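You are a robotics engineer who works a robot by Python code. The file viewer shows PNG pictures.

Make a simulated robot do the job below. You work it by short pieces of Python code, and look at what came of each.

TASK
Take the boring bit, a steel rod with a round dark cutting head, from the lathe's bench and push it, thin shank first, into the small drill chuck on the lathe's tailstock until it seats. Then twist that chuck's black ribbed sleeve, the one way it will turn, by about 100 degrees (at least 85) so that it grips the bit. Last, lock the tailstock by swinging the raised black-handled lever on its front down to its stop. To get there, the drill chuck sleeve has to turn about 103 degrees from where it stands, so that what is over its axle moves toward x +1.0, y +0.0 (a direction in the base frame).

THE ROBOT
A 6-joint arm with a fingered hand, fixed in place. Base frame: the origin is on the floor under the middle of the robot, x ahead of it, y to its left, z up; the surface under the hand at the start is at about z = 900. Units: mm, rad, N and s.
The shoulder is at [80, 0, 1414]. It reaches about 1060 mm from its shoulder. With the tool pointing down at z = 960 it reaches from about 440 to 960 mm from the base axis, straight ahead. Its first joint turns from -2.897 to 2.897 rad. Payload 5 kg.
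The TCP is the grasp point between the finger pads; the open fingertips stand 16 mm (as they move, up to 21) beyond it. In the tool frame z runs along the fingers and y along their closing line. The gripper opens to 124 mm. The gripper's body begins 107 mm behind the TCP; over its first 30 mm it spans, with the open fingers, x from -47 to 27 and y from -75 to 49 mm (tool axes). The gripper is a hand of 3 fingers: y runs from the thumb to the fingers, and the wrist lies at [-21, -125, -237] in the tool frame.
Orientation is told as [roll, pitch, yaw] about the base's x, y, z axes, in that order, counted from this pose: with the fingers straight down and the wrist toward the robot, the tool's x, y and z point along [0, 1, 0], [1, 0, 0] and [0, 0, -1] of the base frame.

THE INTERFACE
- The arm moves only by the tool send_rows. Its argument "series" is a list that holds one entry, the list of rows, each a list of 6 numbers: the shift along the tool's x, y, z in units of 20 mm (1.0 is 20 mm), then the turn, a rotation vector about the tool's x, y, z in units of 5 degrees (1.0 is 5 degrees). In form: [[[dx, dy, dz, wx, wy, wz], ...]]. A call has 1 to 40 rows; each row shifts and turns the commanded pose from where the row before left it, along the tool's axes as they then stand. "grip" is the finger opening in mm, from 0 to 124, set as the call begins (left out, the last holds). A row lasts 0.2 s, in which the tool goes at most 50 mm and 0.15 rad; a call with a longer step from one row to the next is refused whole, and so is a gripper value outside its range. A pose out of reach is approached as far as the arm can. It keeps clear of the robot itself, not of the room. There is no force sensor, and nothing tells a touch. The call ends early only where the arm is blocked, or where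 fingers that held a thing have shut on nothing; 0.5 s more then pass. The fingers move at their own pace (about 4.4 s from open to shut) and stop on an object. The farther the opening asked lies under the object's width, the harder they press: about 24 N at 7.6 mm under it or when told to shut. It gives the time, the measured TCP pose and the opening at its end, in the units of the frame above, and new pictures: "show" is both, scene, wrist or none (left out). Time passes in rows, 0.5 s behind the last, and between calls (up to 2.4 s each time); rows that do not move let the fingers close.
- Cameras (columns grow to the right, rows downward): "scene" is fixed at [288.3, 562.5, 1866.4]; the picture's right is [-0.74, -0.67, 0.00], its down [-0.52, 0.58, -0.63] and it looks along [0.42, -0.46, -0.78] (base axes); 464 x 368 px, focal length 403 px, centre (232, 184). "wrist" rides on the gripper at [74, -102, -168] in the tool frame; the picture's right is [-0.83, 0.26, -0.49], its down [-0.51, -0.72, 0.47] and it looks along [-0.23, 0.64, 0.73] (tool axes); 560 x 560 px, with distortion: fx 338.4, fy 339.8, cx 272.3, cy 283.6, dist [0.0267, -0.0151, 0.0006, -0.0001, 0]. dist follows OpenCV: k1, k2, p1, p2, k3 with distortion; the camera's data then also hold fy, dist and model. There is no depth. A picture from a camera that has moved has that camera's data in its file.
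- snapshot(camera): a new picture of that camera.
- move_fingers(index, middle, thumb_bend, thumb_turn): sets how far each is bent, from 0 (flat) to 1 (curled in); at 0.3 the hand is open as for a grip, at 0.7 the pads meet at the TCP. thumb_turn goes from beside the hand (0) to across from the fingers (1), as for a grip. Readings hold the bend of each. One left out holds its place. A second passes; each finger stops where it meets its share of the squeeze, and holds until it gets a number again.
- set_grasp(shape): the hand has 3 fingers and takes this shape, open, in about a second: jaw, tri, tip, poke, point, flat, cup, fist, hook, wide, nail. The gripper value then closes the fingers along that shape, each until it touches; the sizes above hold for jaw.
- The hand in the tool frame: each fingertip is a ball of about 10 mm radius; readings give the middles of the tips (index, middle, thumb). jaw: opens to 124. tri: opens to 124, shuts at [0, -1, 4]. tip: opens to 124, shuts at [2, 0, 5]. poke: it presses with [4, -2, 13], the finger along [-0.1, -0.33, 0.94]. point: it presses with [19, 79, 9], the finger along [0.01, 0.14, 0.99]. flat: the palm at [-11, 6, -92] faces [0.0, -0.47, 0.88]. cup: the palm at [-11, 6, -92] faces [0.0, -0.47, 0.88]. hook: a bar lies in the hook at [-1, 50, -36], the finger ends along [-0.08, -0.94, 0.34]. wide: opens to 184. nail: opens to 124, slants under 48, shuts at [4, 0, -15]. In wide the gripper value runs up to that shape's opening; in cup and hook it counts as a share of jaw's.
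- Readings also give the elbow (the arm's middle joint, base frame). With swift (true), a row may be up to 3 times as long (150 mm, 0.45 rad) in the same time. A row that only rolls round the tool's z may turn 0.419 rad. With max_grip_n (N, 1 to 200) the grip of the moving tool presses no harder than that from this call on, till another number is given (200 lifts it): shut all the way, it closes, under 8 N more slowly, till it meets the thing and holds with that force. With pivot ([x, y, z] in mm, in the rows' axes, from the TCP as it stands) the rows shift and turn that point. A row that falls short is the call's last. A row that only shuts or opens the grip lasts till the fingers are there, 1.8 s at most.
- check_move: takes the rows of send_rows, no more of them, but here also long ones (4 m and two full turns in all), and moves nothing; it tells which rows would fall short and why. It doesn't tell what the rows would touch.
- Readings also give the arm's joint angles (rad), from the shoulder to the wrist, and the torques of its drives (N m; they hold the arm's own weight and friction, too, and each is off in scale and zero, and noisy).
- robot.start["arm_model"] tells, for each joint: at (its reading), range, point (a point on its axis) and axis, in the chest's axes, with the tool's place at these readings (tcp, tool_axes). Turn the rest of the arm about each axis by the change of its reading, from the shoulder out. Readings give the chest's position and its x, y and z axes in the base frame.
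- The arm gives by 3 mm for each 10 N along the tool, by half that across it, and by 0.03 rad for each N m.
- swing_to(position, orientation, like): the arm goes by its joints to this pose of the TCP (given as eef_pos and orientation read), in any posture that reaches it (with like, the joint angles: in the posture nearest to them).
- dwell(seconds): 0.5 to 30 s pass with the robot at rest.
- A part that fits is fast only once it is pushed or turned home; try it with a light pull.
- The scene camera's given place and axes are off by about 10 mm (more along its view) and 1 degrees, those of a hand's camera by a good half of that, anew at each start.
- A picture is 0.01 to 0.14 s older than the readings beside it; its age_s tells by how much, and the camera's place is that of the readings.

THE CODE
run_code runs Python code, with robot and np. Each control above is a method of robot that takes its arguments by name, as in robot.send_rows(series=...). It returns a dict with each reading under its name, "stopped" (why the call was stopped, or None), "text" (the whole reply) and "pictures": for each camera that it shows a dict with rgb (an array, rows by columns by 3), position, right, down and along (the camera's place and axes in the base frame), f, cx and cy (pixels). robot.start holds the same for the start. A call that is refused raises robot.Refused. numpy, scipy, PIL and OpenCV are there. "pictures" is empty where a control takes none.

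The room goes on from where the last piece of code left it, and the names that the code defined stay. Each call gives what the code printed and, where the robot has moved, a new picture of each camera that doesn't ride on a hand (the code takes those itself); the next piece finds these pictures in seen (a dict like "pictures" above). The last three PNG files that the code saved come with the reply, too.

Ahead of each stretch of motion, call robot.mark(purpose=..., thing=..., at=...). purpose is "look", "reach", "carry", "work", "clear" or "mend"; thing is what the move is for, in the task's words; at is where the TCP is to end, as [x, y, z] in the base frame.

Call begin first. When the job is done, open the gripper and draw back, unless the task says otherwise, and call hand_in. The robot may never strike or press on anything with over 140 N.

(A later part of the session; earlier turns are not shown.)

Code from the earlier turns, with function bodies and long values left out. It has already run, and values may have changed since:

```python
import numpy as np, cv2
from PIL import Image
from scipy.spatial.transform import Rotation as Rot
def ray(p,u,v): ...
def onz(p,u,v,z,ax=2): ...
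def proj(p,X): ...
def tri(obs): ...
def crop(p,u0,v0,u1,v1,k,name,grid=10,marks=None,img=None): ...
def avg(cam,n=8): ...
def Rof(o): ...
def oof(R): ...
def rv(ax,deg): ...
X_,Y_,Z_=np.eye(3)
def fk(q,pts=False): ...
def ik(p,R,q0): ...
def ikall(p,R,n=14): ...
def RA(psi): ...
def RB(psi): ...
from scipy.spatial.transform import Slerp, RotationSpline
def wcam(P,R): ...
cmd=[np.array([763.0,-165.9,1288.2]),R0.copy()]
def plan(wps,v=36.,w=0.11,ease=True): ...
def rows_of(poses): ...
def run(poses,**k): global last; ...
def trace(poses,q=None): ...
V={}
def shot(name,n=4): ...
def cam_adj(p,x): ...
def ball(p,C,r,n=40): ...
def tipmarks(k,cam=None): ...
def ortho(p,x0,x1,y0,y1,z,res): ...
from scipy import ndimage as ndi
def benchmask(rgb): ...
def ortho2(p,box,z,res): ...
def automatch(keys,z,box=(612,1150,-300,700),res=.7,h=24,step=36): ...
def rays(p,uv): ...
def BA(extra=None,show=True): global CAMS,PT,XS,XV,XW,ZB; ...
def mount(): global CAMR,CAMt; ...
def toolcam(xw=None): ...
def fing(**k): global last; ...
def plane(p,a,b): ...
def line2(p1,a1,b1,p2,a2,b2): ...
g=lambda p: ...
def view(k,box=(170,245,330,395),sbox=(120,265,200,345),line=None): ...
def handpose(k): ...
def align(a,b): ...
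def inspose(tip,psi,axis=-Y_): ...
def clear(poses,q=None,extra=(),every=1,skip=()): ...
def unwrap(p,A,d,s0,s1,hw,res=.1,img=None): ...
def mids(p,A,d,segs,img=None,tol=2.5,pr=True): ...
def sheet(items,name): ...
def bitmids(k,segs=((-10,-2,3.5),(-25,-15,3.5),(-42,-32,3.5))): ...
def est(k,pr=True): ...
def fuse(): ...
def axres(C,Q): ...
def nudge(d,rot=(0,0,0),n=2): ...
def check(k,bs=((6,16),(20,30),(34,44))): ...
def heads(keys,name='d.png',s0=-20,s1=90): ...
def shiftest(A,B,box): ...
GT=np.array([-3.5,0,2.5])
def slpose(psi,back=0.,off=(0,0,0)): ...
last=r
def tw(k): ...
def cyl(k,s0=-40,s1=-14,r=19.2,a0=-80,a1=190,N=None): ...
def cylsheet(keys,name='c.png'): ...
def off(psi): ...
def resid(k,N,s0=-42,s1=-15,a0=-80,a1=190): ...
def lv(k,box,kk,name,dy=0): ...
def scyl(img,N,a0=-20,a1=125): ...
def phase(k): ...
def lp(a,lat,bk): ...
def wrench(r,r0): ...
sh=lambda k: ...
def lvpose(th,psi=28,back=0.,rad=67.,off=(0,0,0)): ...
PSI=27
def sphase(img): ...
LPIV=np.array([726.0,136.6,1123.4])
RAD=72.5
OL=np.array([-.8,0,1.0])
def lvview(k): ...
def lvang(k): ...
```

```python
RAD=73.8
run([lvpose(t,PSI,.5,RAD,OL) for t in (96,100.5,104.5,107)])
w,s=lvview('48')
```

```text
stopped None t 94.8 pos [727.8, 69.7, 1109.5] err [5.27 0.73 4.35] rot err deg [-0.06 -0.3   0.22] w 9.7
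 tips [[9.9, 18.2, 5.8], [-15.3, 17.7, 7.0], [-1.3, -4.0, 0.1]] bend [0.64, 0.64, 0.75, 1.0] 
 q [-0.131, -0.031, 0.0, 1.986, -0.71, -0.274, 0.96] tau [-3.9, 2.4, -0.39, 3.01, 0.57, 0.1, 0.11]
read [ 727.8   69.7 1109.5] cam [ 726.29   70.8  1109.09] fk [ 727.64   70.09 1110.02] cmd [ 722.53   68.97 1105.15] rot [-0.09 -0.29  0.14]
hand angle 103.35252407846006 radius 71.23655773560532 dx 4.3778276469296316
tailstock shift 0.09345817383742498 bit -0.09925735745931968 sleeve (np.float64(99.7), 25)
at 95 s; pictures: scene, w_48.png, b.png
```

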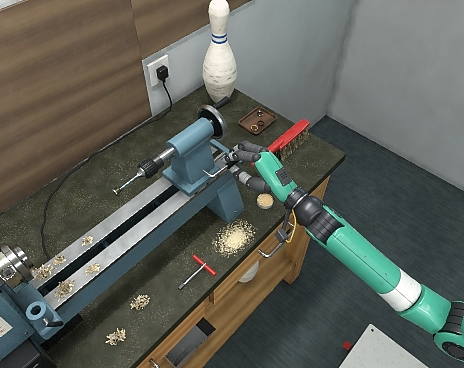

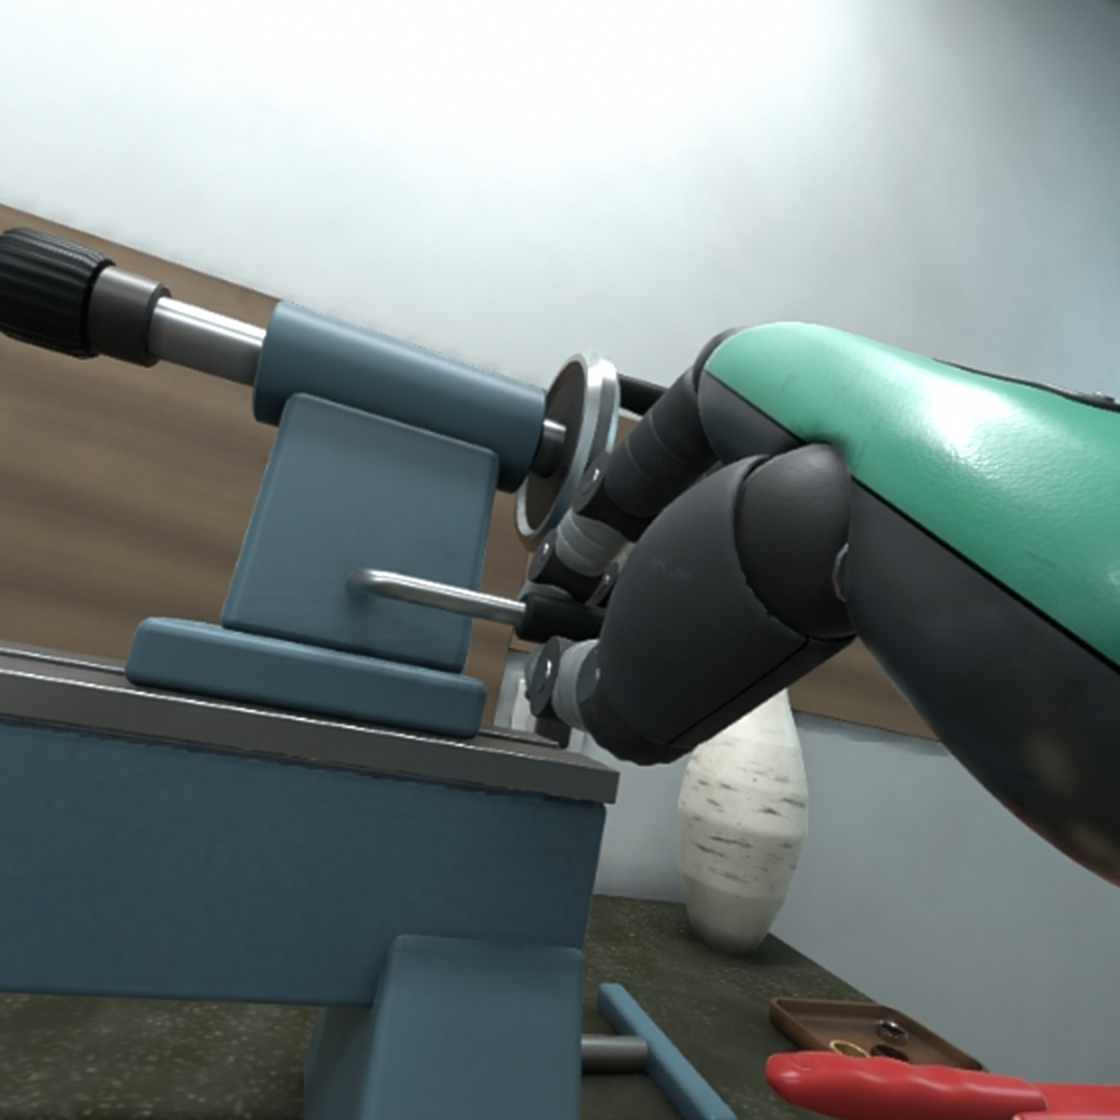

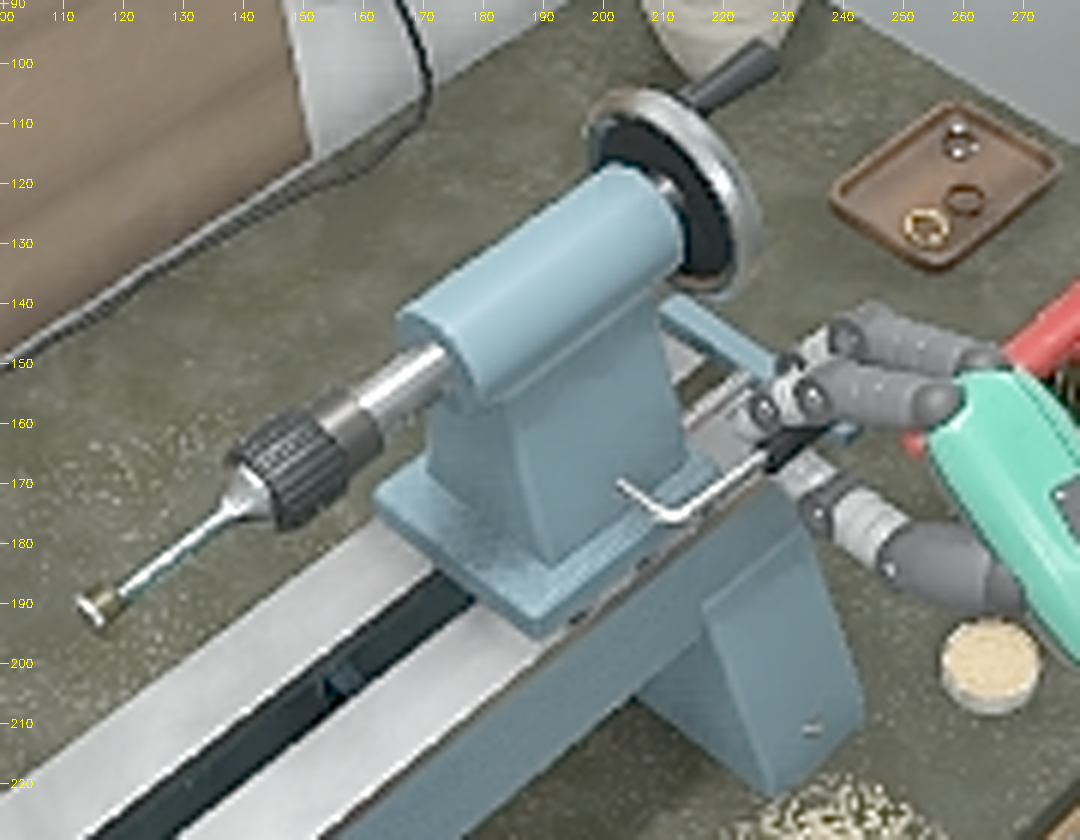

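```python
def lvunwrap(keys,name='a.png'):
    sheet([unwrap(CAMS[k],LPIV,-Y_,-15,95,18,.12) for k in keys],name)
p,_=lvpose(110,PSI,1.5,76,OL);_,R2=lvpose(100,PSI)
Rm=Slerp([0,1],Rot.from_matrix([cmd[1],R2]))
run([((cmd[0]+p)/2,Rm(.5).as_matrix()),(p,R2)])
w,s=lvview('49');lvunwrap(['47','48','49'])
```

```text
stopped None t 95.7 pos [729.0, 68.2, 1108.5] err [7.36 0.35 7.19] rot err deg [ 0.4  -0.23 -0.12] w 10.2
 tips [[10.8, 18.9, 5.9], [-15.8, 17.3, 5.9], [0.7, -2.0, -2.4]] bend [0.63, 0.64, 0.75, 1.0] 
 q [-0.127, -0.03, 0.0, 1.986, -0.656, -0.26, 0.796] tau [-3.97, -0.45, -0.19, 1.26, 0.54, -0.75, 0.01]
read [ 729.    68.2 1108.5] cam [ 728.95   68.23 1106.19] fk [ 728.23   68.66 1107.88] cmd [ 721.64   67.85 1101.31] rot [ 0.4  -0.19 -0.09]
hand angle 104.15648999826622 radius 73.6874551600242 dx 5.936443584013432
tailstock shift 0.08189555104134214 bit -0.10101783252381137 sleeve (np.float64(99.7), 24)
at 96 s; pictures: scene, w_49.png, b.png, a.png
```

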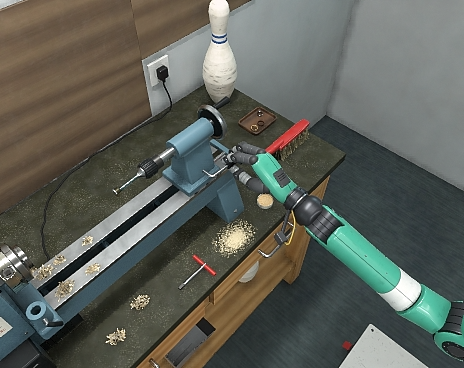

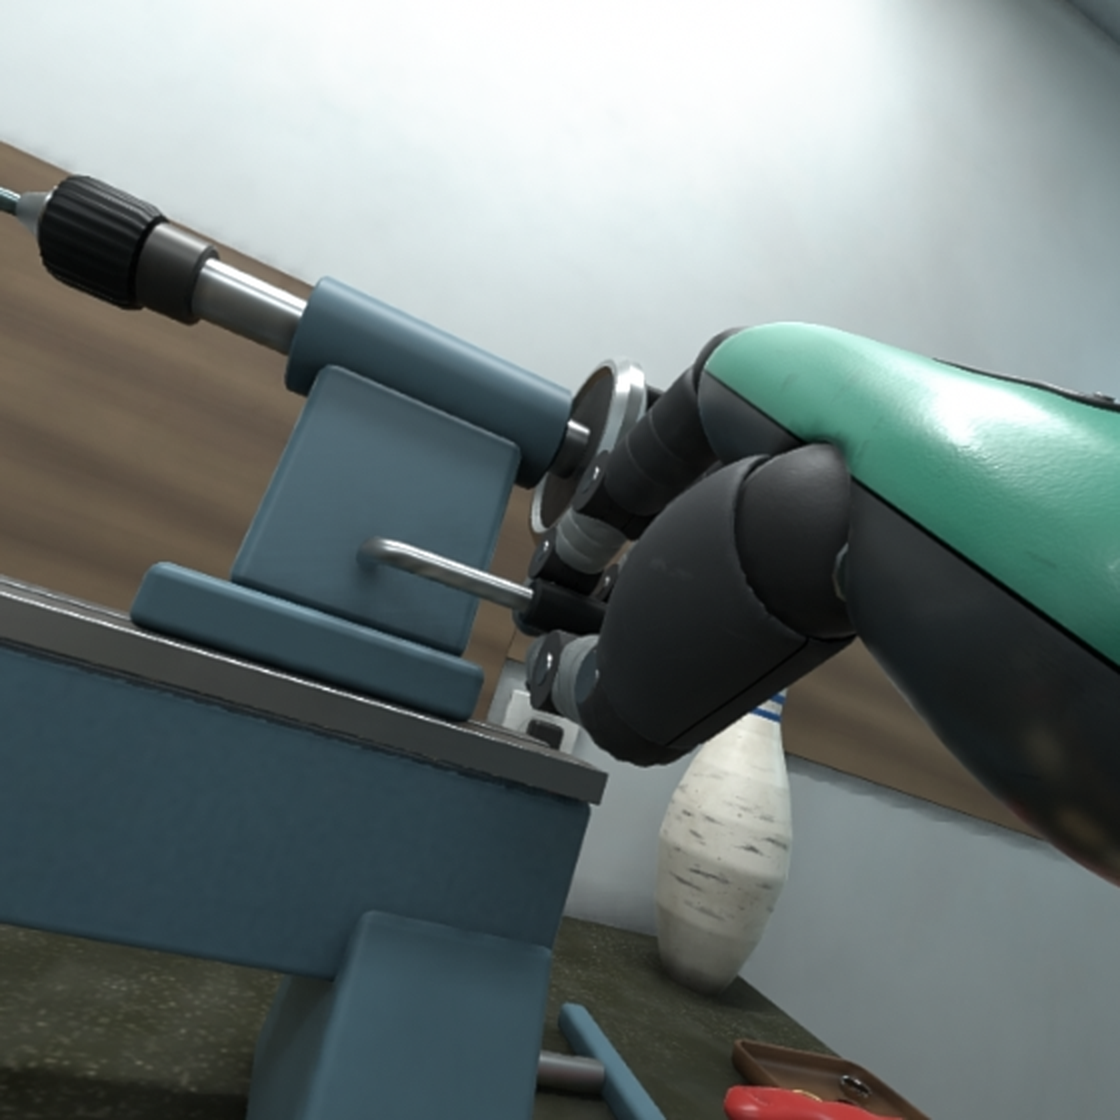

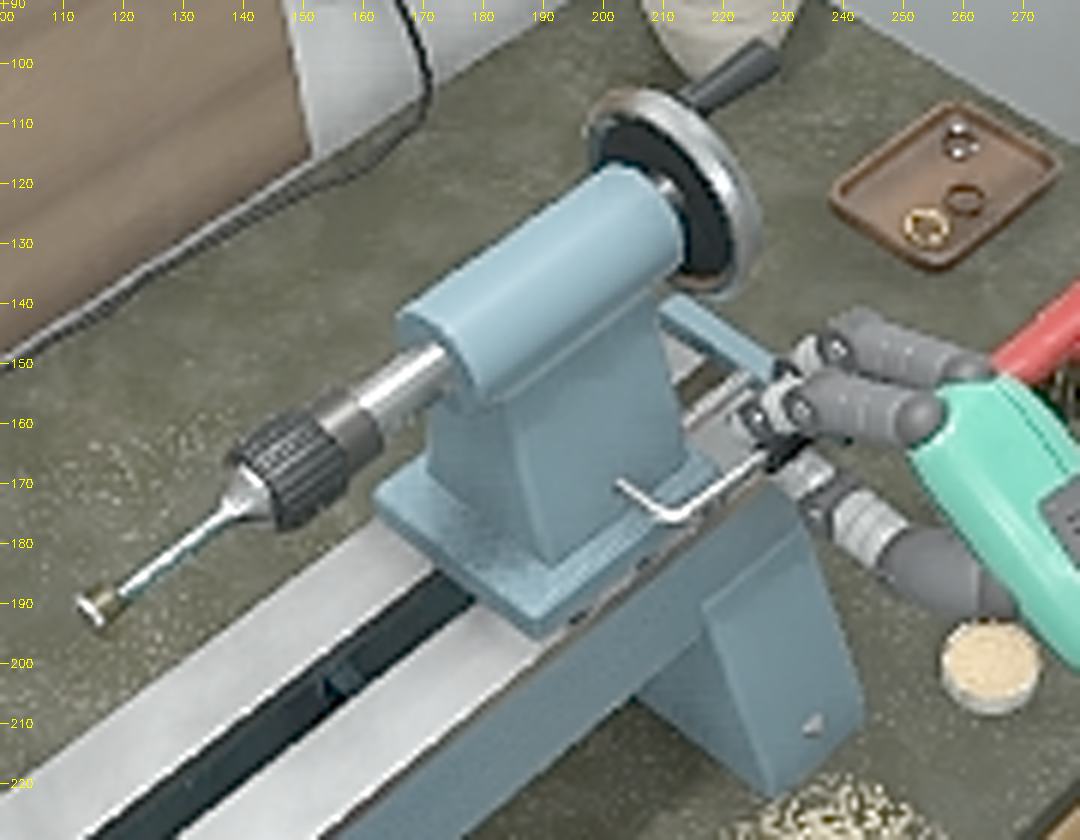

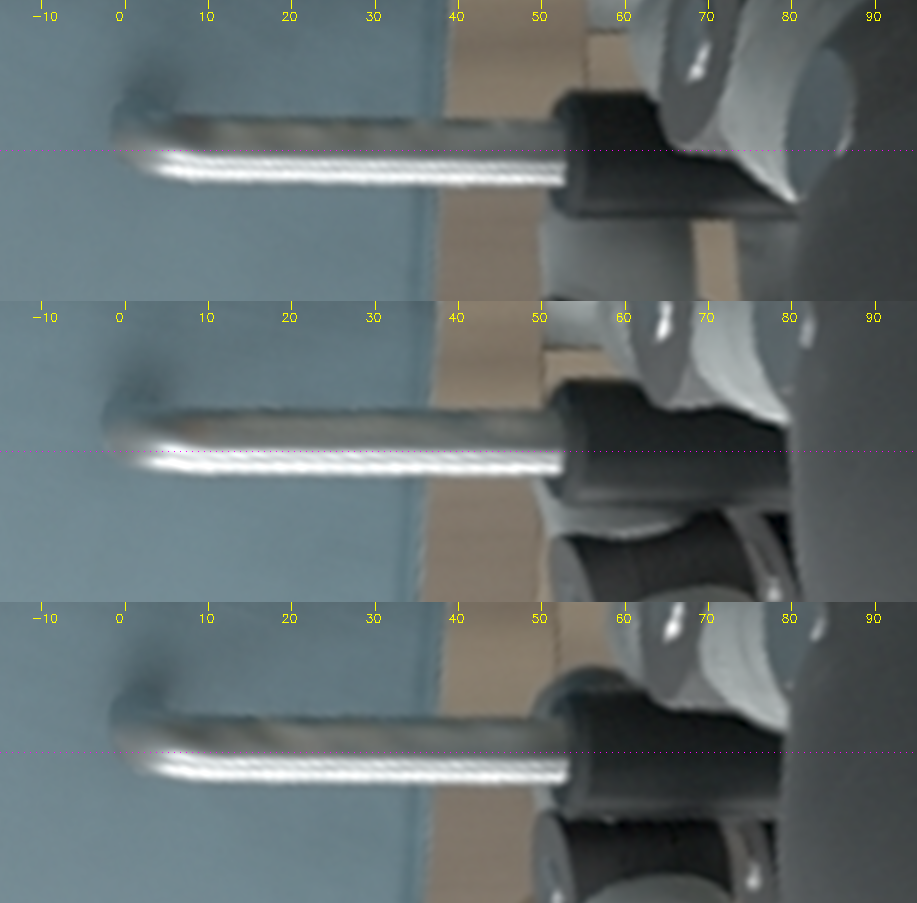

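```python
print(cmd, PSI, RAD, OL)
for th,b in ((100,0),(92,0),(90,0),(92,50),(92,120)):
    p,R=lvpose(th,PSI,b,RAD,OL); print(th,b,np.round(p,1)); print(np.round(R,2))
print(last['text'])
```

```text
[array([ 721.64,   67.85, 1101.31]), array([[ 0.  ,  0.45,  0.89],
       [ 0.98, -0.15,  0.08],
       [ 0.17,  0.88, -0.45]])] 27 73.8 [-0.8  0.   1. ]
100 0 [ 723.    67.2 1113.3]
[[ 0.    0.45  0.89]
 [ 0.98 -0.15  0.08]
 [ 0.17  0.88 -0.45]]
92 0 [ 723.    66.3 1123.1]
[[ 0.    0.45  0.89]
 [ 1.   -0.03  0.02]
 [ 0.03  0.89 -0.45]]
90 0 [ 723.    66.3 1125.5]
[[ 0.    0.45  0.89]
 [ 1.    0.    0.  ]
 [ 0.    0.89 -0.45]]
92 50 [ 678.4   65.5 1145.8]
[[ 0.    0.45  0.89]
 [ 1.   -0.03  0.02]
 [ 0.03  0.89 -0.45]]
92 120 [ 616.1   64.4 1177.5]
[[ 0.    0.45  0.89]
 [ 1.   -0.03  0.02]
 [ 0.03  0.89 -0.45]]
clock: 95.7
eef_pos: [729.0, 68.2, 1108.5]
orientation: [0.387, -1.072, -0.345]
gripper_width: 10.2
shape: jaw
bend: [0.63, 0.64, 0.75, 1.0]
fingertips: [[10.8, 18.9, 5.9], [-15.8, 17.3, 5.9], [0.7, -2.0, -2.4]]
joint angles: [-0.127, -0.03, 0.0, 1.986, -0.656, -0.26, 0.796]
joint torques: [-3.97, -0.45, -0.19, 1.26, 0.54, -0.75, 0.01]
elbow: [104.4, 2.2, 1000.4]
joints allow a turn about the tool's z of: [0.0, 0.0]
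chest position: [1.1, -0.8, 1414.6]
chest axes: [[1.0, 0.0, -0.0001], [0.0, 1.0, 0.0003], [0.0001, -0.0003, 1.0]]
at 96 s; pictures: none, as the robot has not moved
```

```python
pe,Re=lvpose(92,PSI,150,RAD,OL)
robot.mark(purpose='clear',thing='tailstock lever',at=[float(x) for x in pe])
p0,R0=cmd[0].copy(),cmd[1].copy()
p1,R1=lvpose(97,PSI,0,RAD,OL)
sl=Slerp([0,1],Rot.from_matrix([R0,R1]))
poses=[(p0+(p1-p0)*t,sl(t).as_matrix()) for t in (0,0,0.05,0.15,0.35,0.6,0.85,1.0)]
r=run(poses,grip=56)
w,s=lvview('50')
from PIL import Image
Image.fromarray(np.uint8(np.clip(w['rgb'],0,255))).save('a.png')
```

```text
Traceback (most recent call last):
  File "code81", line 7, in <module>
    r=run(poses,grip=56)
  File "code6", line 31, in run
    r=robot.send_rows(series=[rows_of(poses)],**k);last=r
Refused: row 5 steps farther than a row can; nothing moved
at 96 s; pictures: scene
```

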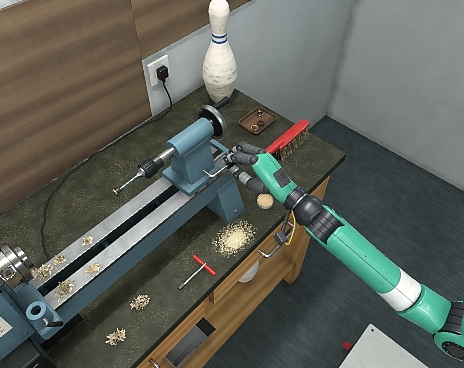

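```python
print(p0,R0,p1,R1)
print(np.round(rows_of(poses),3))
```

```text
[ 721.64   67.85 1101.31] [[ 0.    0.45  0.89]
 [ 0.98 -0.15  0.08]
 [ 0.17  0.88 -0.45]] [ 722.65   66.72 1114.61] [[-0.15 -0.58  0.8 ]
 [ 0.97 -0.25  0.01]
 [ 0.2   0.78  0.6 ]]
[[ 0.    0.    0.    0.   -0.    0.  ]
 [ 0.    0.    0.    0.    0.    0.  ]
 [ 0.    0.03 -0.01 -0.63  0.09  0.02]
 [ 0.01  0.06 -0.02 -1.25  0.18  0.05]
 [ 0.01  0.13 -0.03 -2.5   0.37  0.09]
 [ 0.02  0.17 -0.   -3.13  0.46  0.12]
 [ 0.02  0.16  0.04 -3.13  0.46  0.12]
 [ 0.01  0.09  0.05 -1.88  0.28  0.07]]
at 96 s; pictures: none, as the robot has not moved
```

```python
R0=np.array([[0,1,0],[1,0,0],[0,0,-1.]]).T
print(Rof(last['orientation']));print(lvpose(100,PSI,0,RAD,OL))
_pa,_Ra=cmd[0].copy(),cmd[1].copy()
_pb,_Rb=lvpose(97,PSI,0,RAD,OL)
_s=Slerp([0,1],Rot.from_matrix([_Ra,_Rb]))
rel=[(_pa+(_pb-_pa)*t,_s(t).as_matrix()) for t in (0,0,0.05,0.15,0.35,0.6,0.85,1.0)]
print(np.round(rows_of(rel),3),_pb)
```

```text
[[ 0.    0.45  0.89]
 [ 0.98 -0.16  0.08]
 [ 0.18  0.88 -0.44]]
(array([ 722.97,   67.17, 1113.31]), array([[ 0.  ,  0.45,  0.89],
       [ 0.98, -0.15,  0.08],
       [ 0.17,  0.88, -0.45]]))
[[ 0.    0.    0.    0.   -0.    0.  ]
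 [ 0.    0.    0.    0.    0.    0.  ]
 [ 0.    0.04 -0.01  0.   -0.01 -0.03]
 [ 0.01  0.07 -0.03  0.   -0.03 -0.05]
 [ 0.01  0.14 -0.06 -0.   -0.05 -0.11]
 [ 0.02  0.18 -0.07  0.   -0.07 -0.13]
 [ 0.01  0.18 -0.07 -0.   -0.07 -0.13]
 [ 0.01  0.11 -0.04  0.   -0.04 -0.08]] [ 722.97   66.69 1116.96]
at 96 s; pictures: none, as the robot has not moved
```

```python
_pe,_Re=lvpose(92,PSI,150,RAD,OL)
robot.mark(purpose='clear',thing='tailstock lever',at=[float(x) for x in _pe])
r=run(rel,grip=56)
w,s=lvview('50')
```

```text
stopped None t 99.0 pos [724.4, 66.5, 1115.4] err [ 1.43 -0.19 -1.56] rot err deg [ 0.07  0.29 -0.19] w 56.7
 tips [[7.9, 38.3, 4.9], [-15.5, 37.7, 4.5], [-0.4, -38.5, 4.4]] bend [0.52, 0.52, 0.52, 1.0] 
 q [-0.124, -0.031, 0.0, 2.019, -0.543, -0.284, 0.623] tau [1.04, 16.08, -0.01, 9.58, 0.0, 1.66, 0.2]
read [ 724.4   66.5 1115.4] cam [ 722.78   66.84 1115.89] fk [ 724.63   67.15 1116.24] cmd [ 722.97   66.69 1116.96] rot [ 0.03  0.13 -0.16]
hand angle 97.52494135454381 radius 73.76271675333388 dx 0.9910927666471707
tailstock shift 0.08953028849754575 bit -0.049024807592965326 sleeve (np.float64(99.7), 25)
at 99 s; pictures: scene, w_50.png, b.png
```

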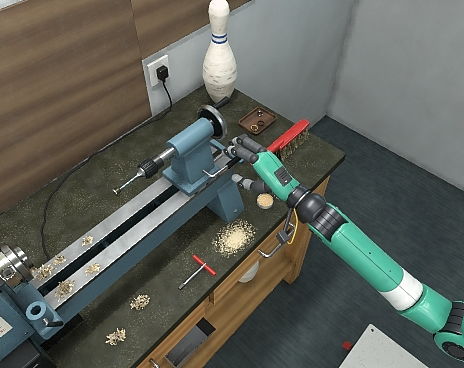

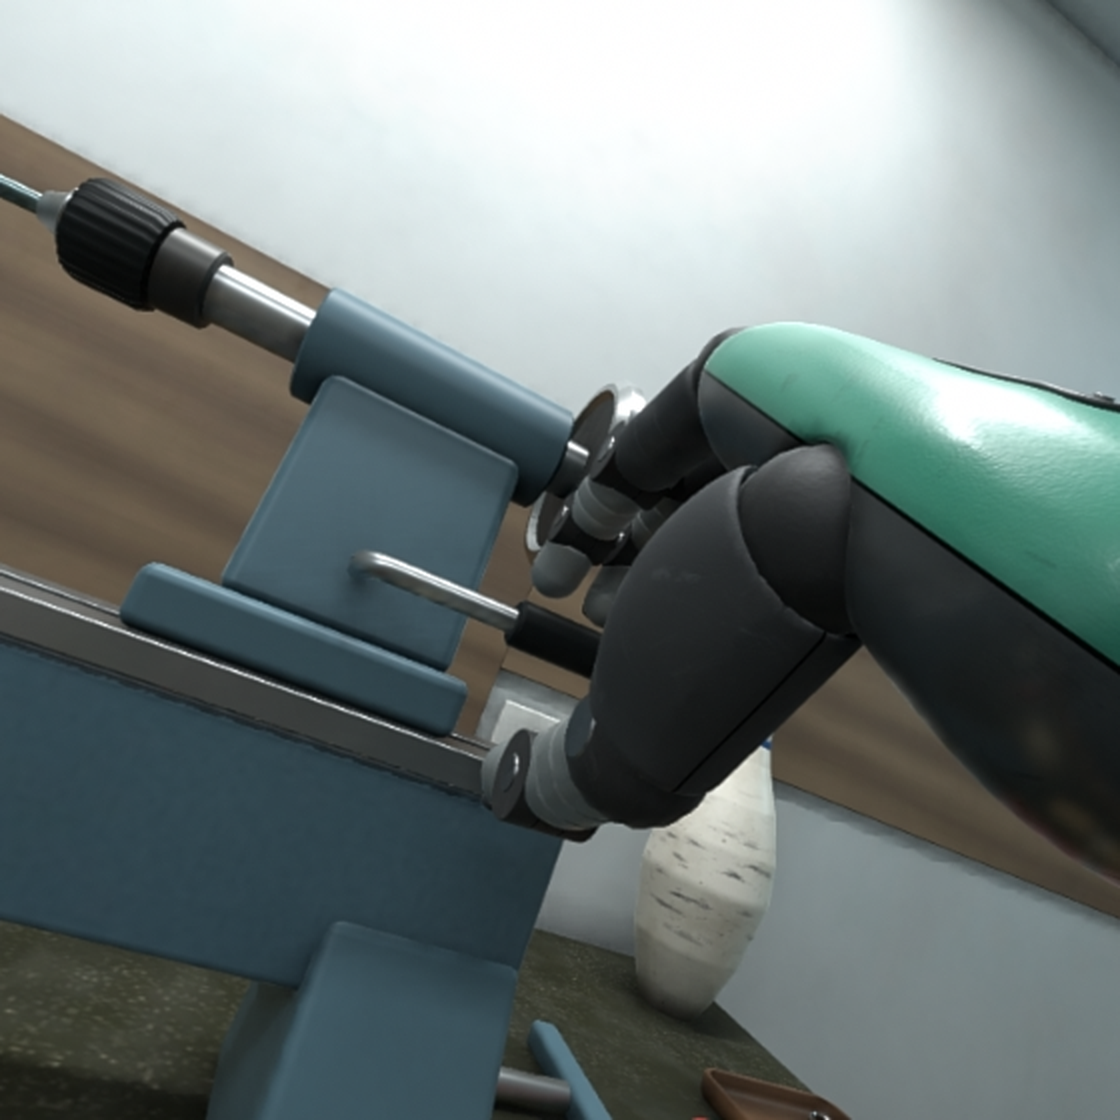

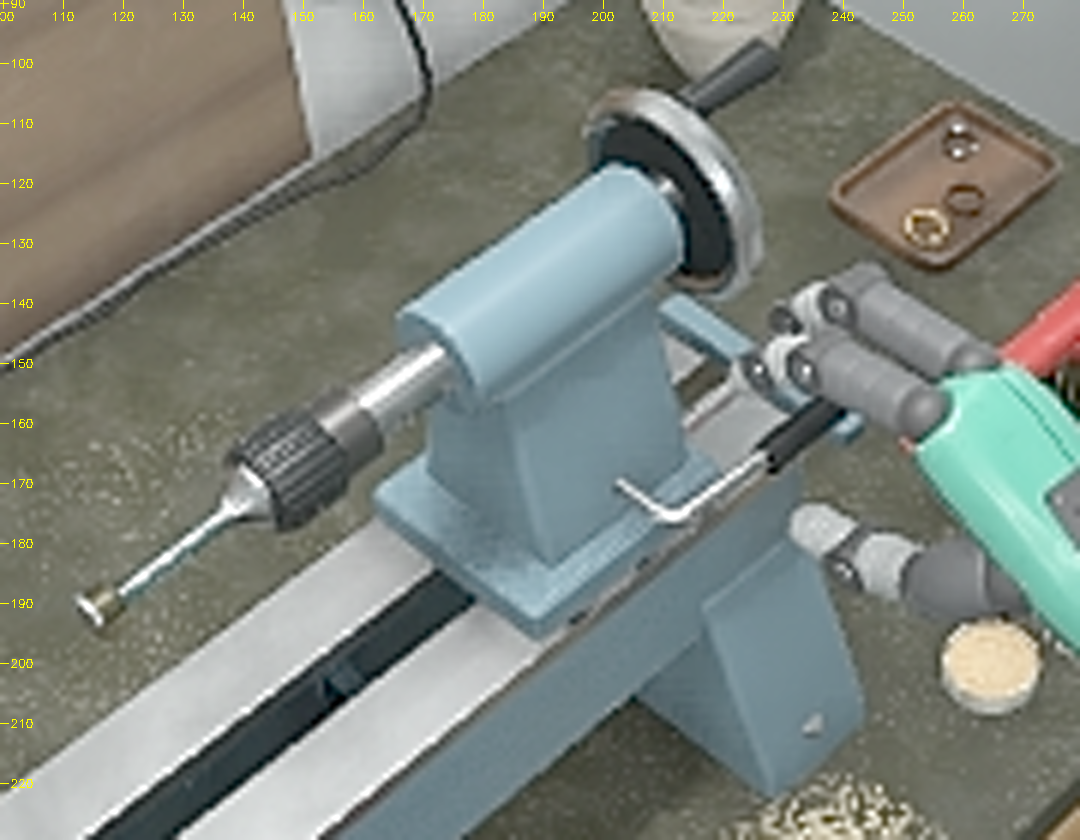

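```python
_pc,_Rc=cmd[0].copy(),cmd[1].copy()
out=plan([(_pc-_Rc[:,2]*150,_Rc)],v=30.)
print(len(out),out[-1][0])
print(robot.check_move(series=[rows_of(out)])['text'])
clear(out)
```

```text
7 [ 589.32   58.39 1184.55]
every row is in reach
fingertips at the last pose, as now bent (base frame): [[612.0, 63.0, 1216.0], [612.0, 40.0, 1214.0], [576.0, 64.0, 1148.0]]
0 [ 715.   66. 1121.] [-0.12 -0.05  0.    2.05 -0.52 -0.29  0.6 ] e0.0 dq0.03 clear 23 h0 lever
1 [ 696.   65. 1130.] [-0.13 -0.09  0.    2.12 -0.48 -0.32  0.56] e0.0 dq0.06 clear 31 h0 lever
2 [ 670.   63. 1144.] [-0.13 -0.14  0.    2.21 -0.45 -0.35  0.52] e0.0 dq0.09 clear 50 h0 lever
3 [ 643.   62. 1158.] [-0.14 -0.19  0.    2.29 -0.43 -0.39  0.49] e0.0 dq0.09 clear 74 h0 lever
4 [ 616.   60. 1171.] [-0.15 -0.24  0.    2.38 -0.41 -0.42  0.48] e0.0 dq0.08 clear 101 h0 lever
5 [ 597.   59. 1180.] [-0.15 -0.28  0.    2.44 -0.41 -0.44  0.47] e0.0 dq0.06 clear 121 h0 lever
6 [ 589.   58. 1185.] [-0.15 -0.3   0.    2.46 -0.41 -0.45  0.46] e0.0 dq0.02 clear 129 h0 lever
at 99 s; pictures: scene
```

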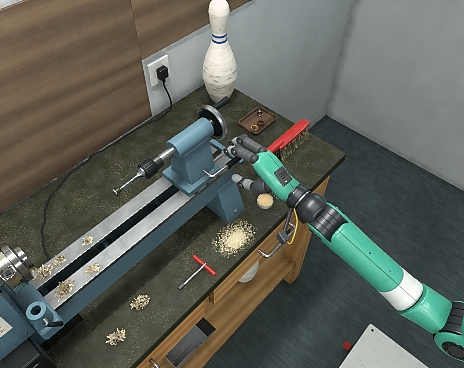

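```python
robot.mark(purpose='clear',thing='tailstock lever',at=[float(x) for x in out[-1][0]])
r=run(out,grip=85)
w,s=lvview('51')
a=robot.start['pictures']['scene']['rgb']
Image.fromarray(np.hstack([a,s['rgb']])).resize((1856,736),Image.LANCZOS).save('c.png')
```

```text
stopped None t 100.7 pos [591.3, 59.1, 1183.8] err [ 1.98  0.71 -0.75] rot err deg [ 0.12  0.27 -0.09] w 82.9
 tips [[7.8, 52.7, 4.7], [-16.2, 51.3, 4.9], [0.3, -53.7, 4.1]] bend [0.43, 0.43, 0.44, 0.99] 
 q [-0.157, -0.29, 0.0, 2.457, -0.415, -0.457, 0.471] tau [1.0, 8.11, -0.14, 8.07, -0.16, 1.9, 0.37]
read [ 591.3   59.1 1183.8] cam [ 591.5    58.38 1181.19] fk [ 591.35   58.54 1184.34] cmd [ 589.32   58.39 1184.55] rot [ 0.09  0.17 -0.14]
hand angle 54.63857269338902 radius 99.51364781286343 dx -131.5136647829687
tailstock shift 0.09516409585704123 bit -0.06094156320300822 sleeve (np.float64(99.7), 24)
at 101 s; pictures: scene, w_51.png, b.png, c.png
```

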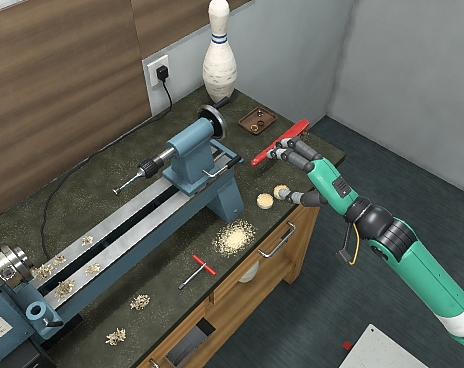

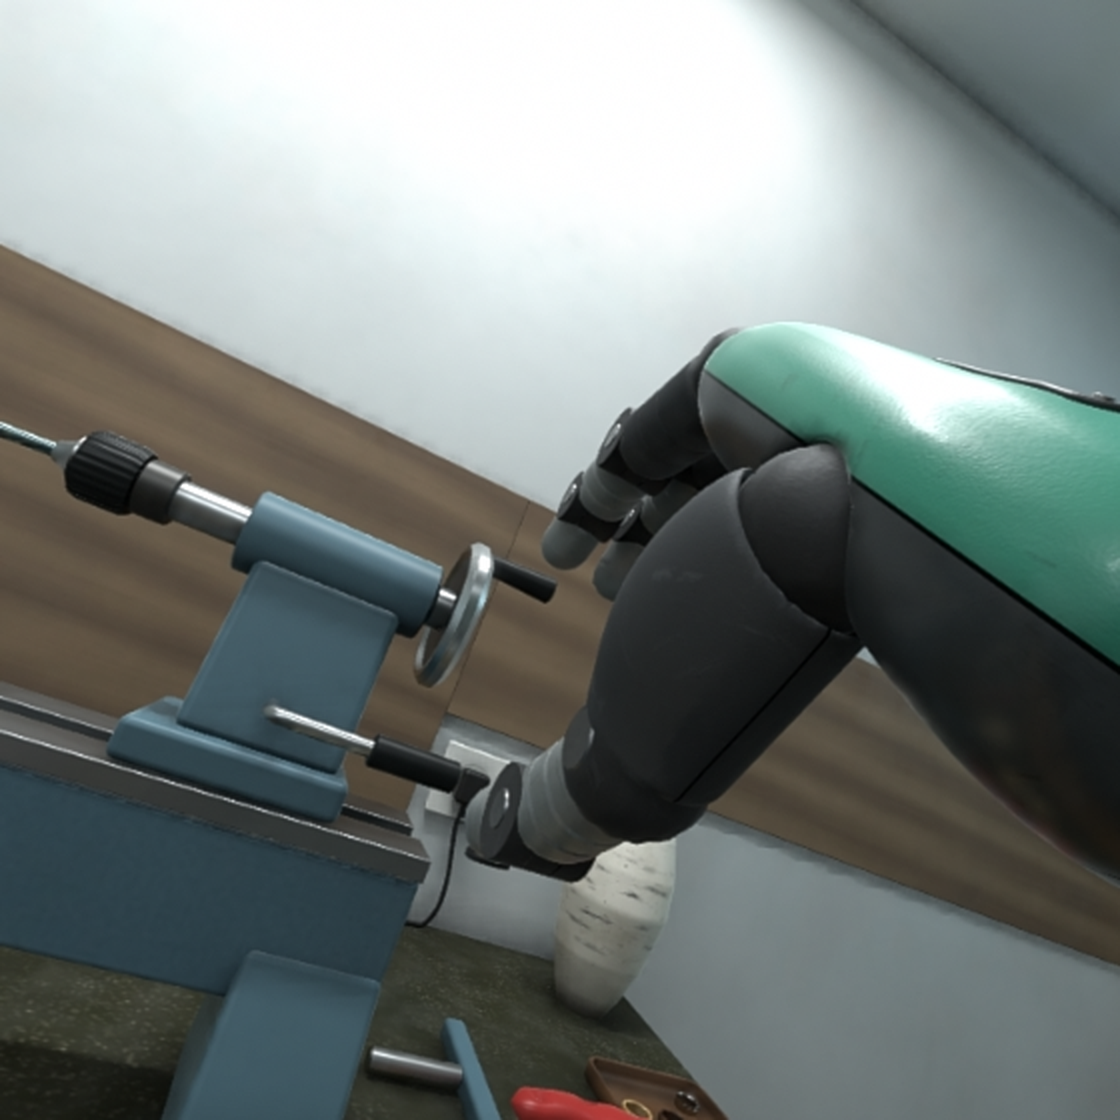

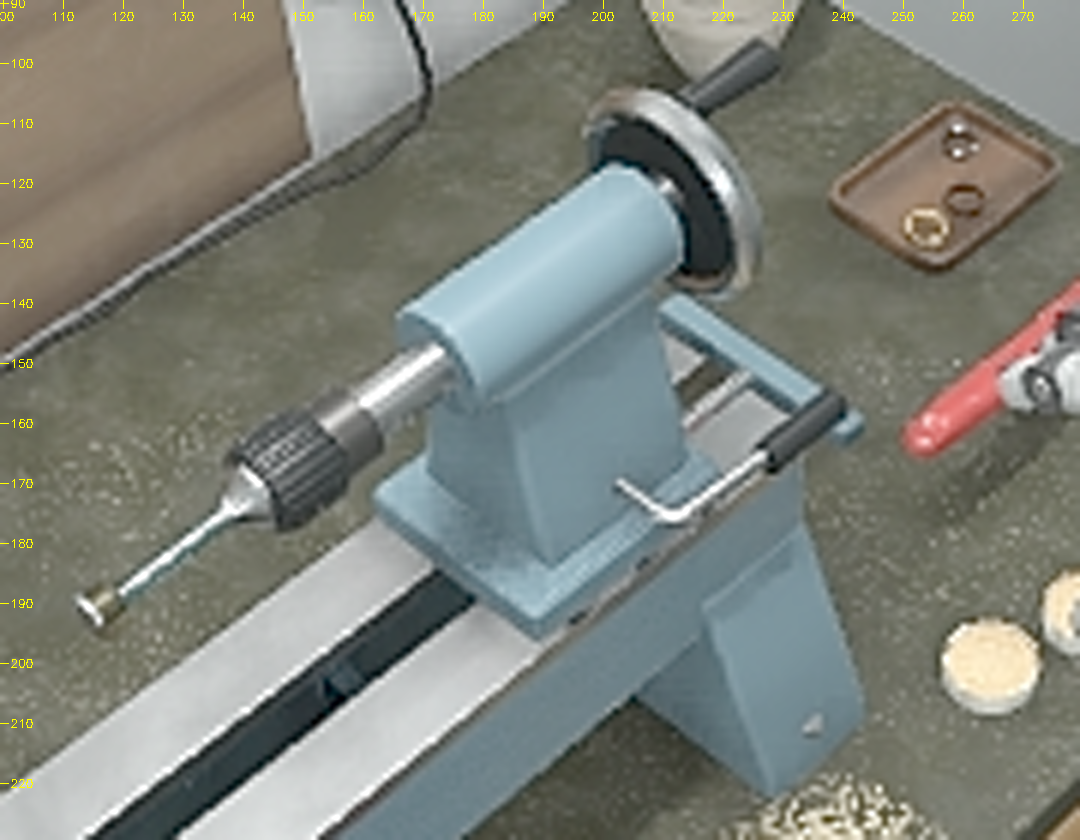

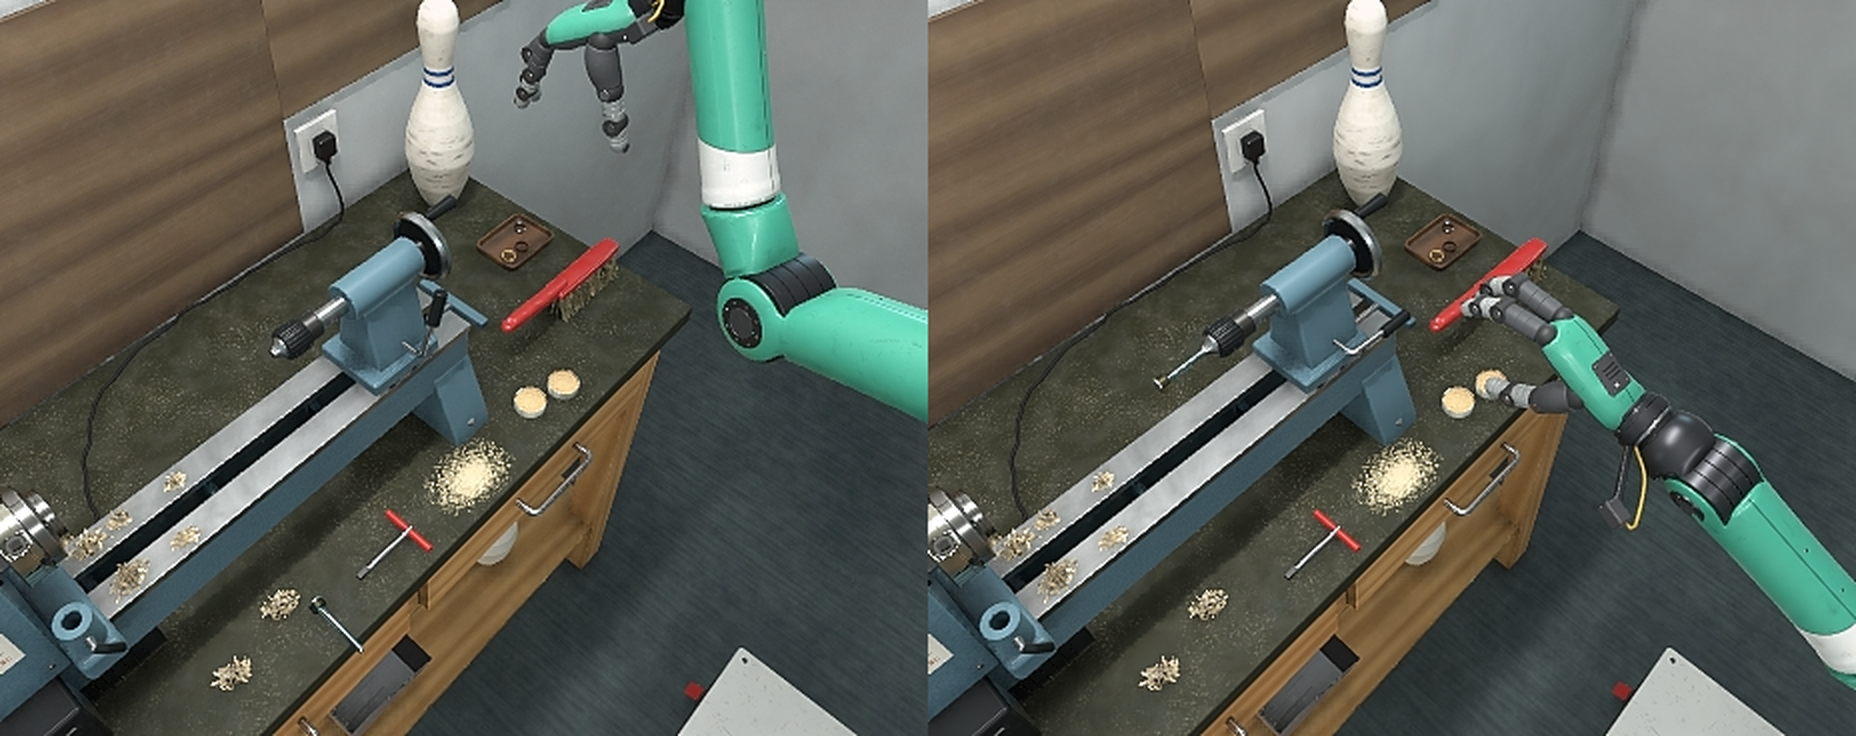

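Request:
hand_in()

```text
Handed in.
```

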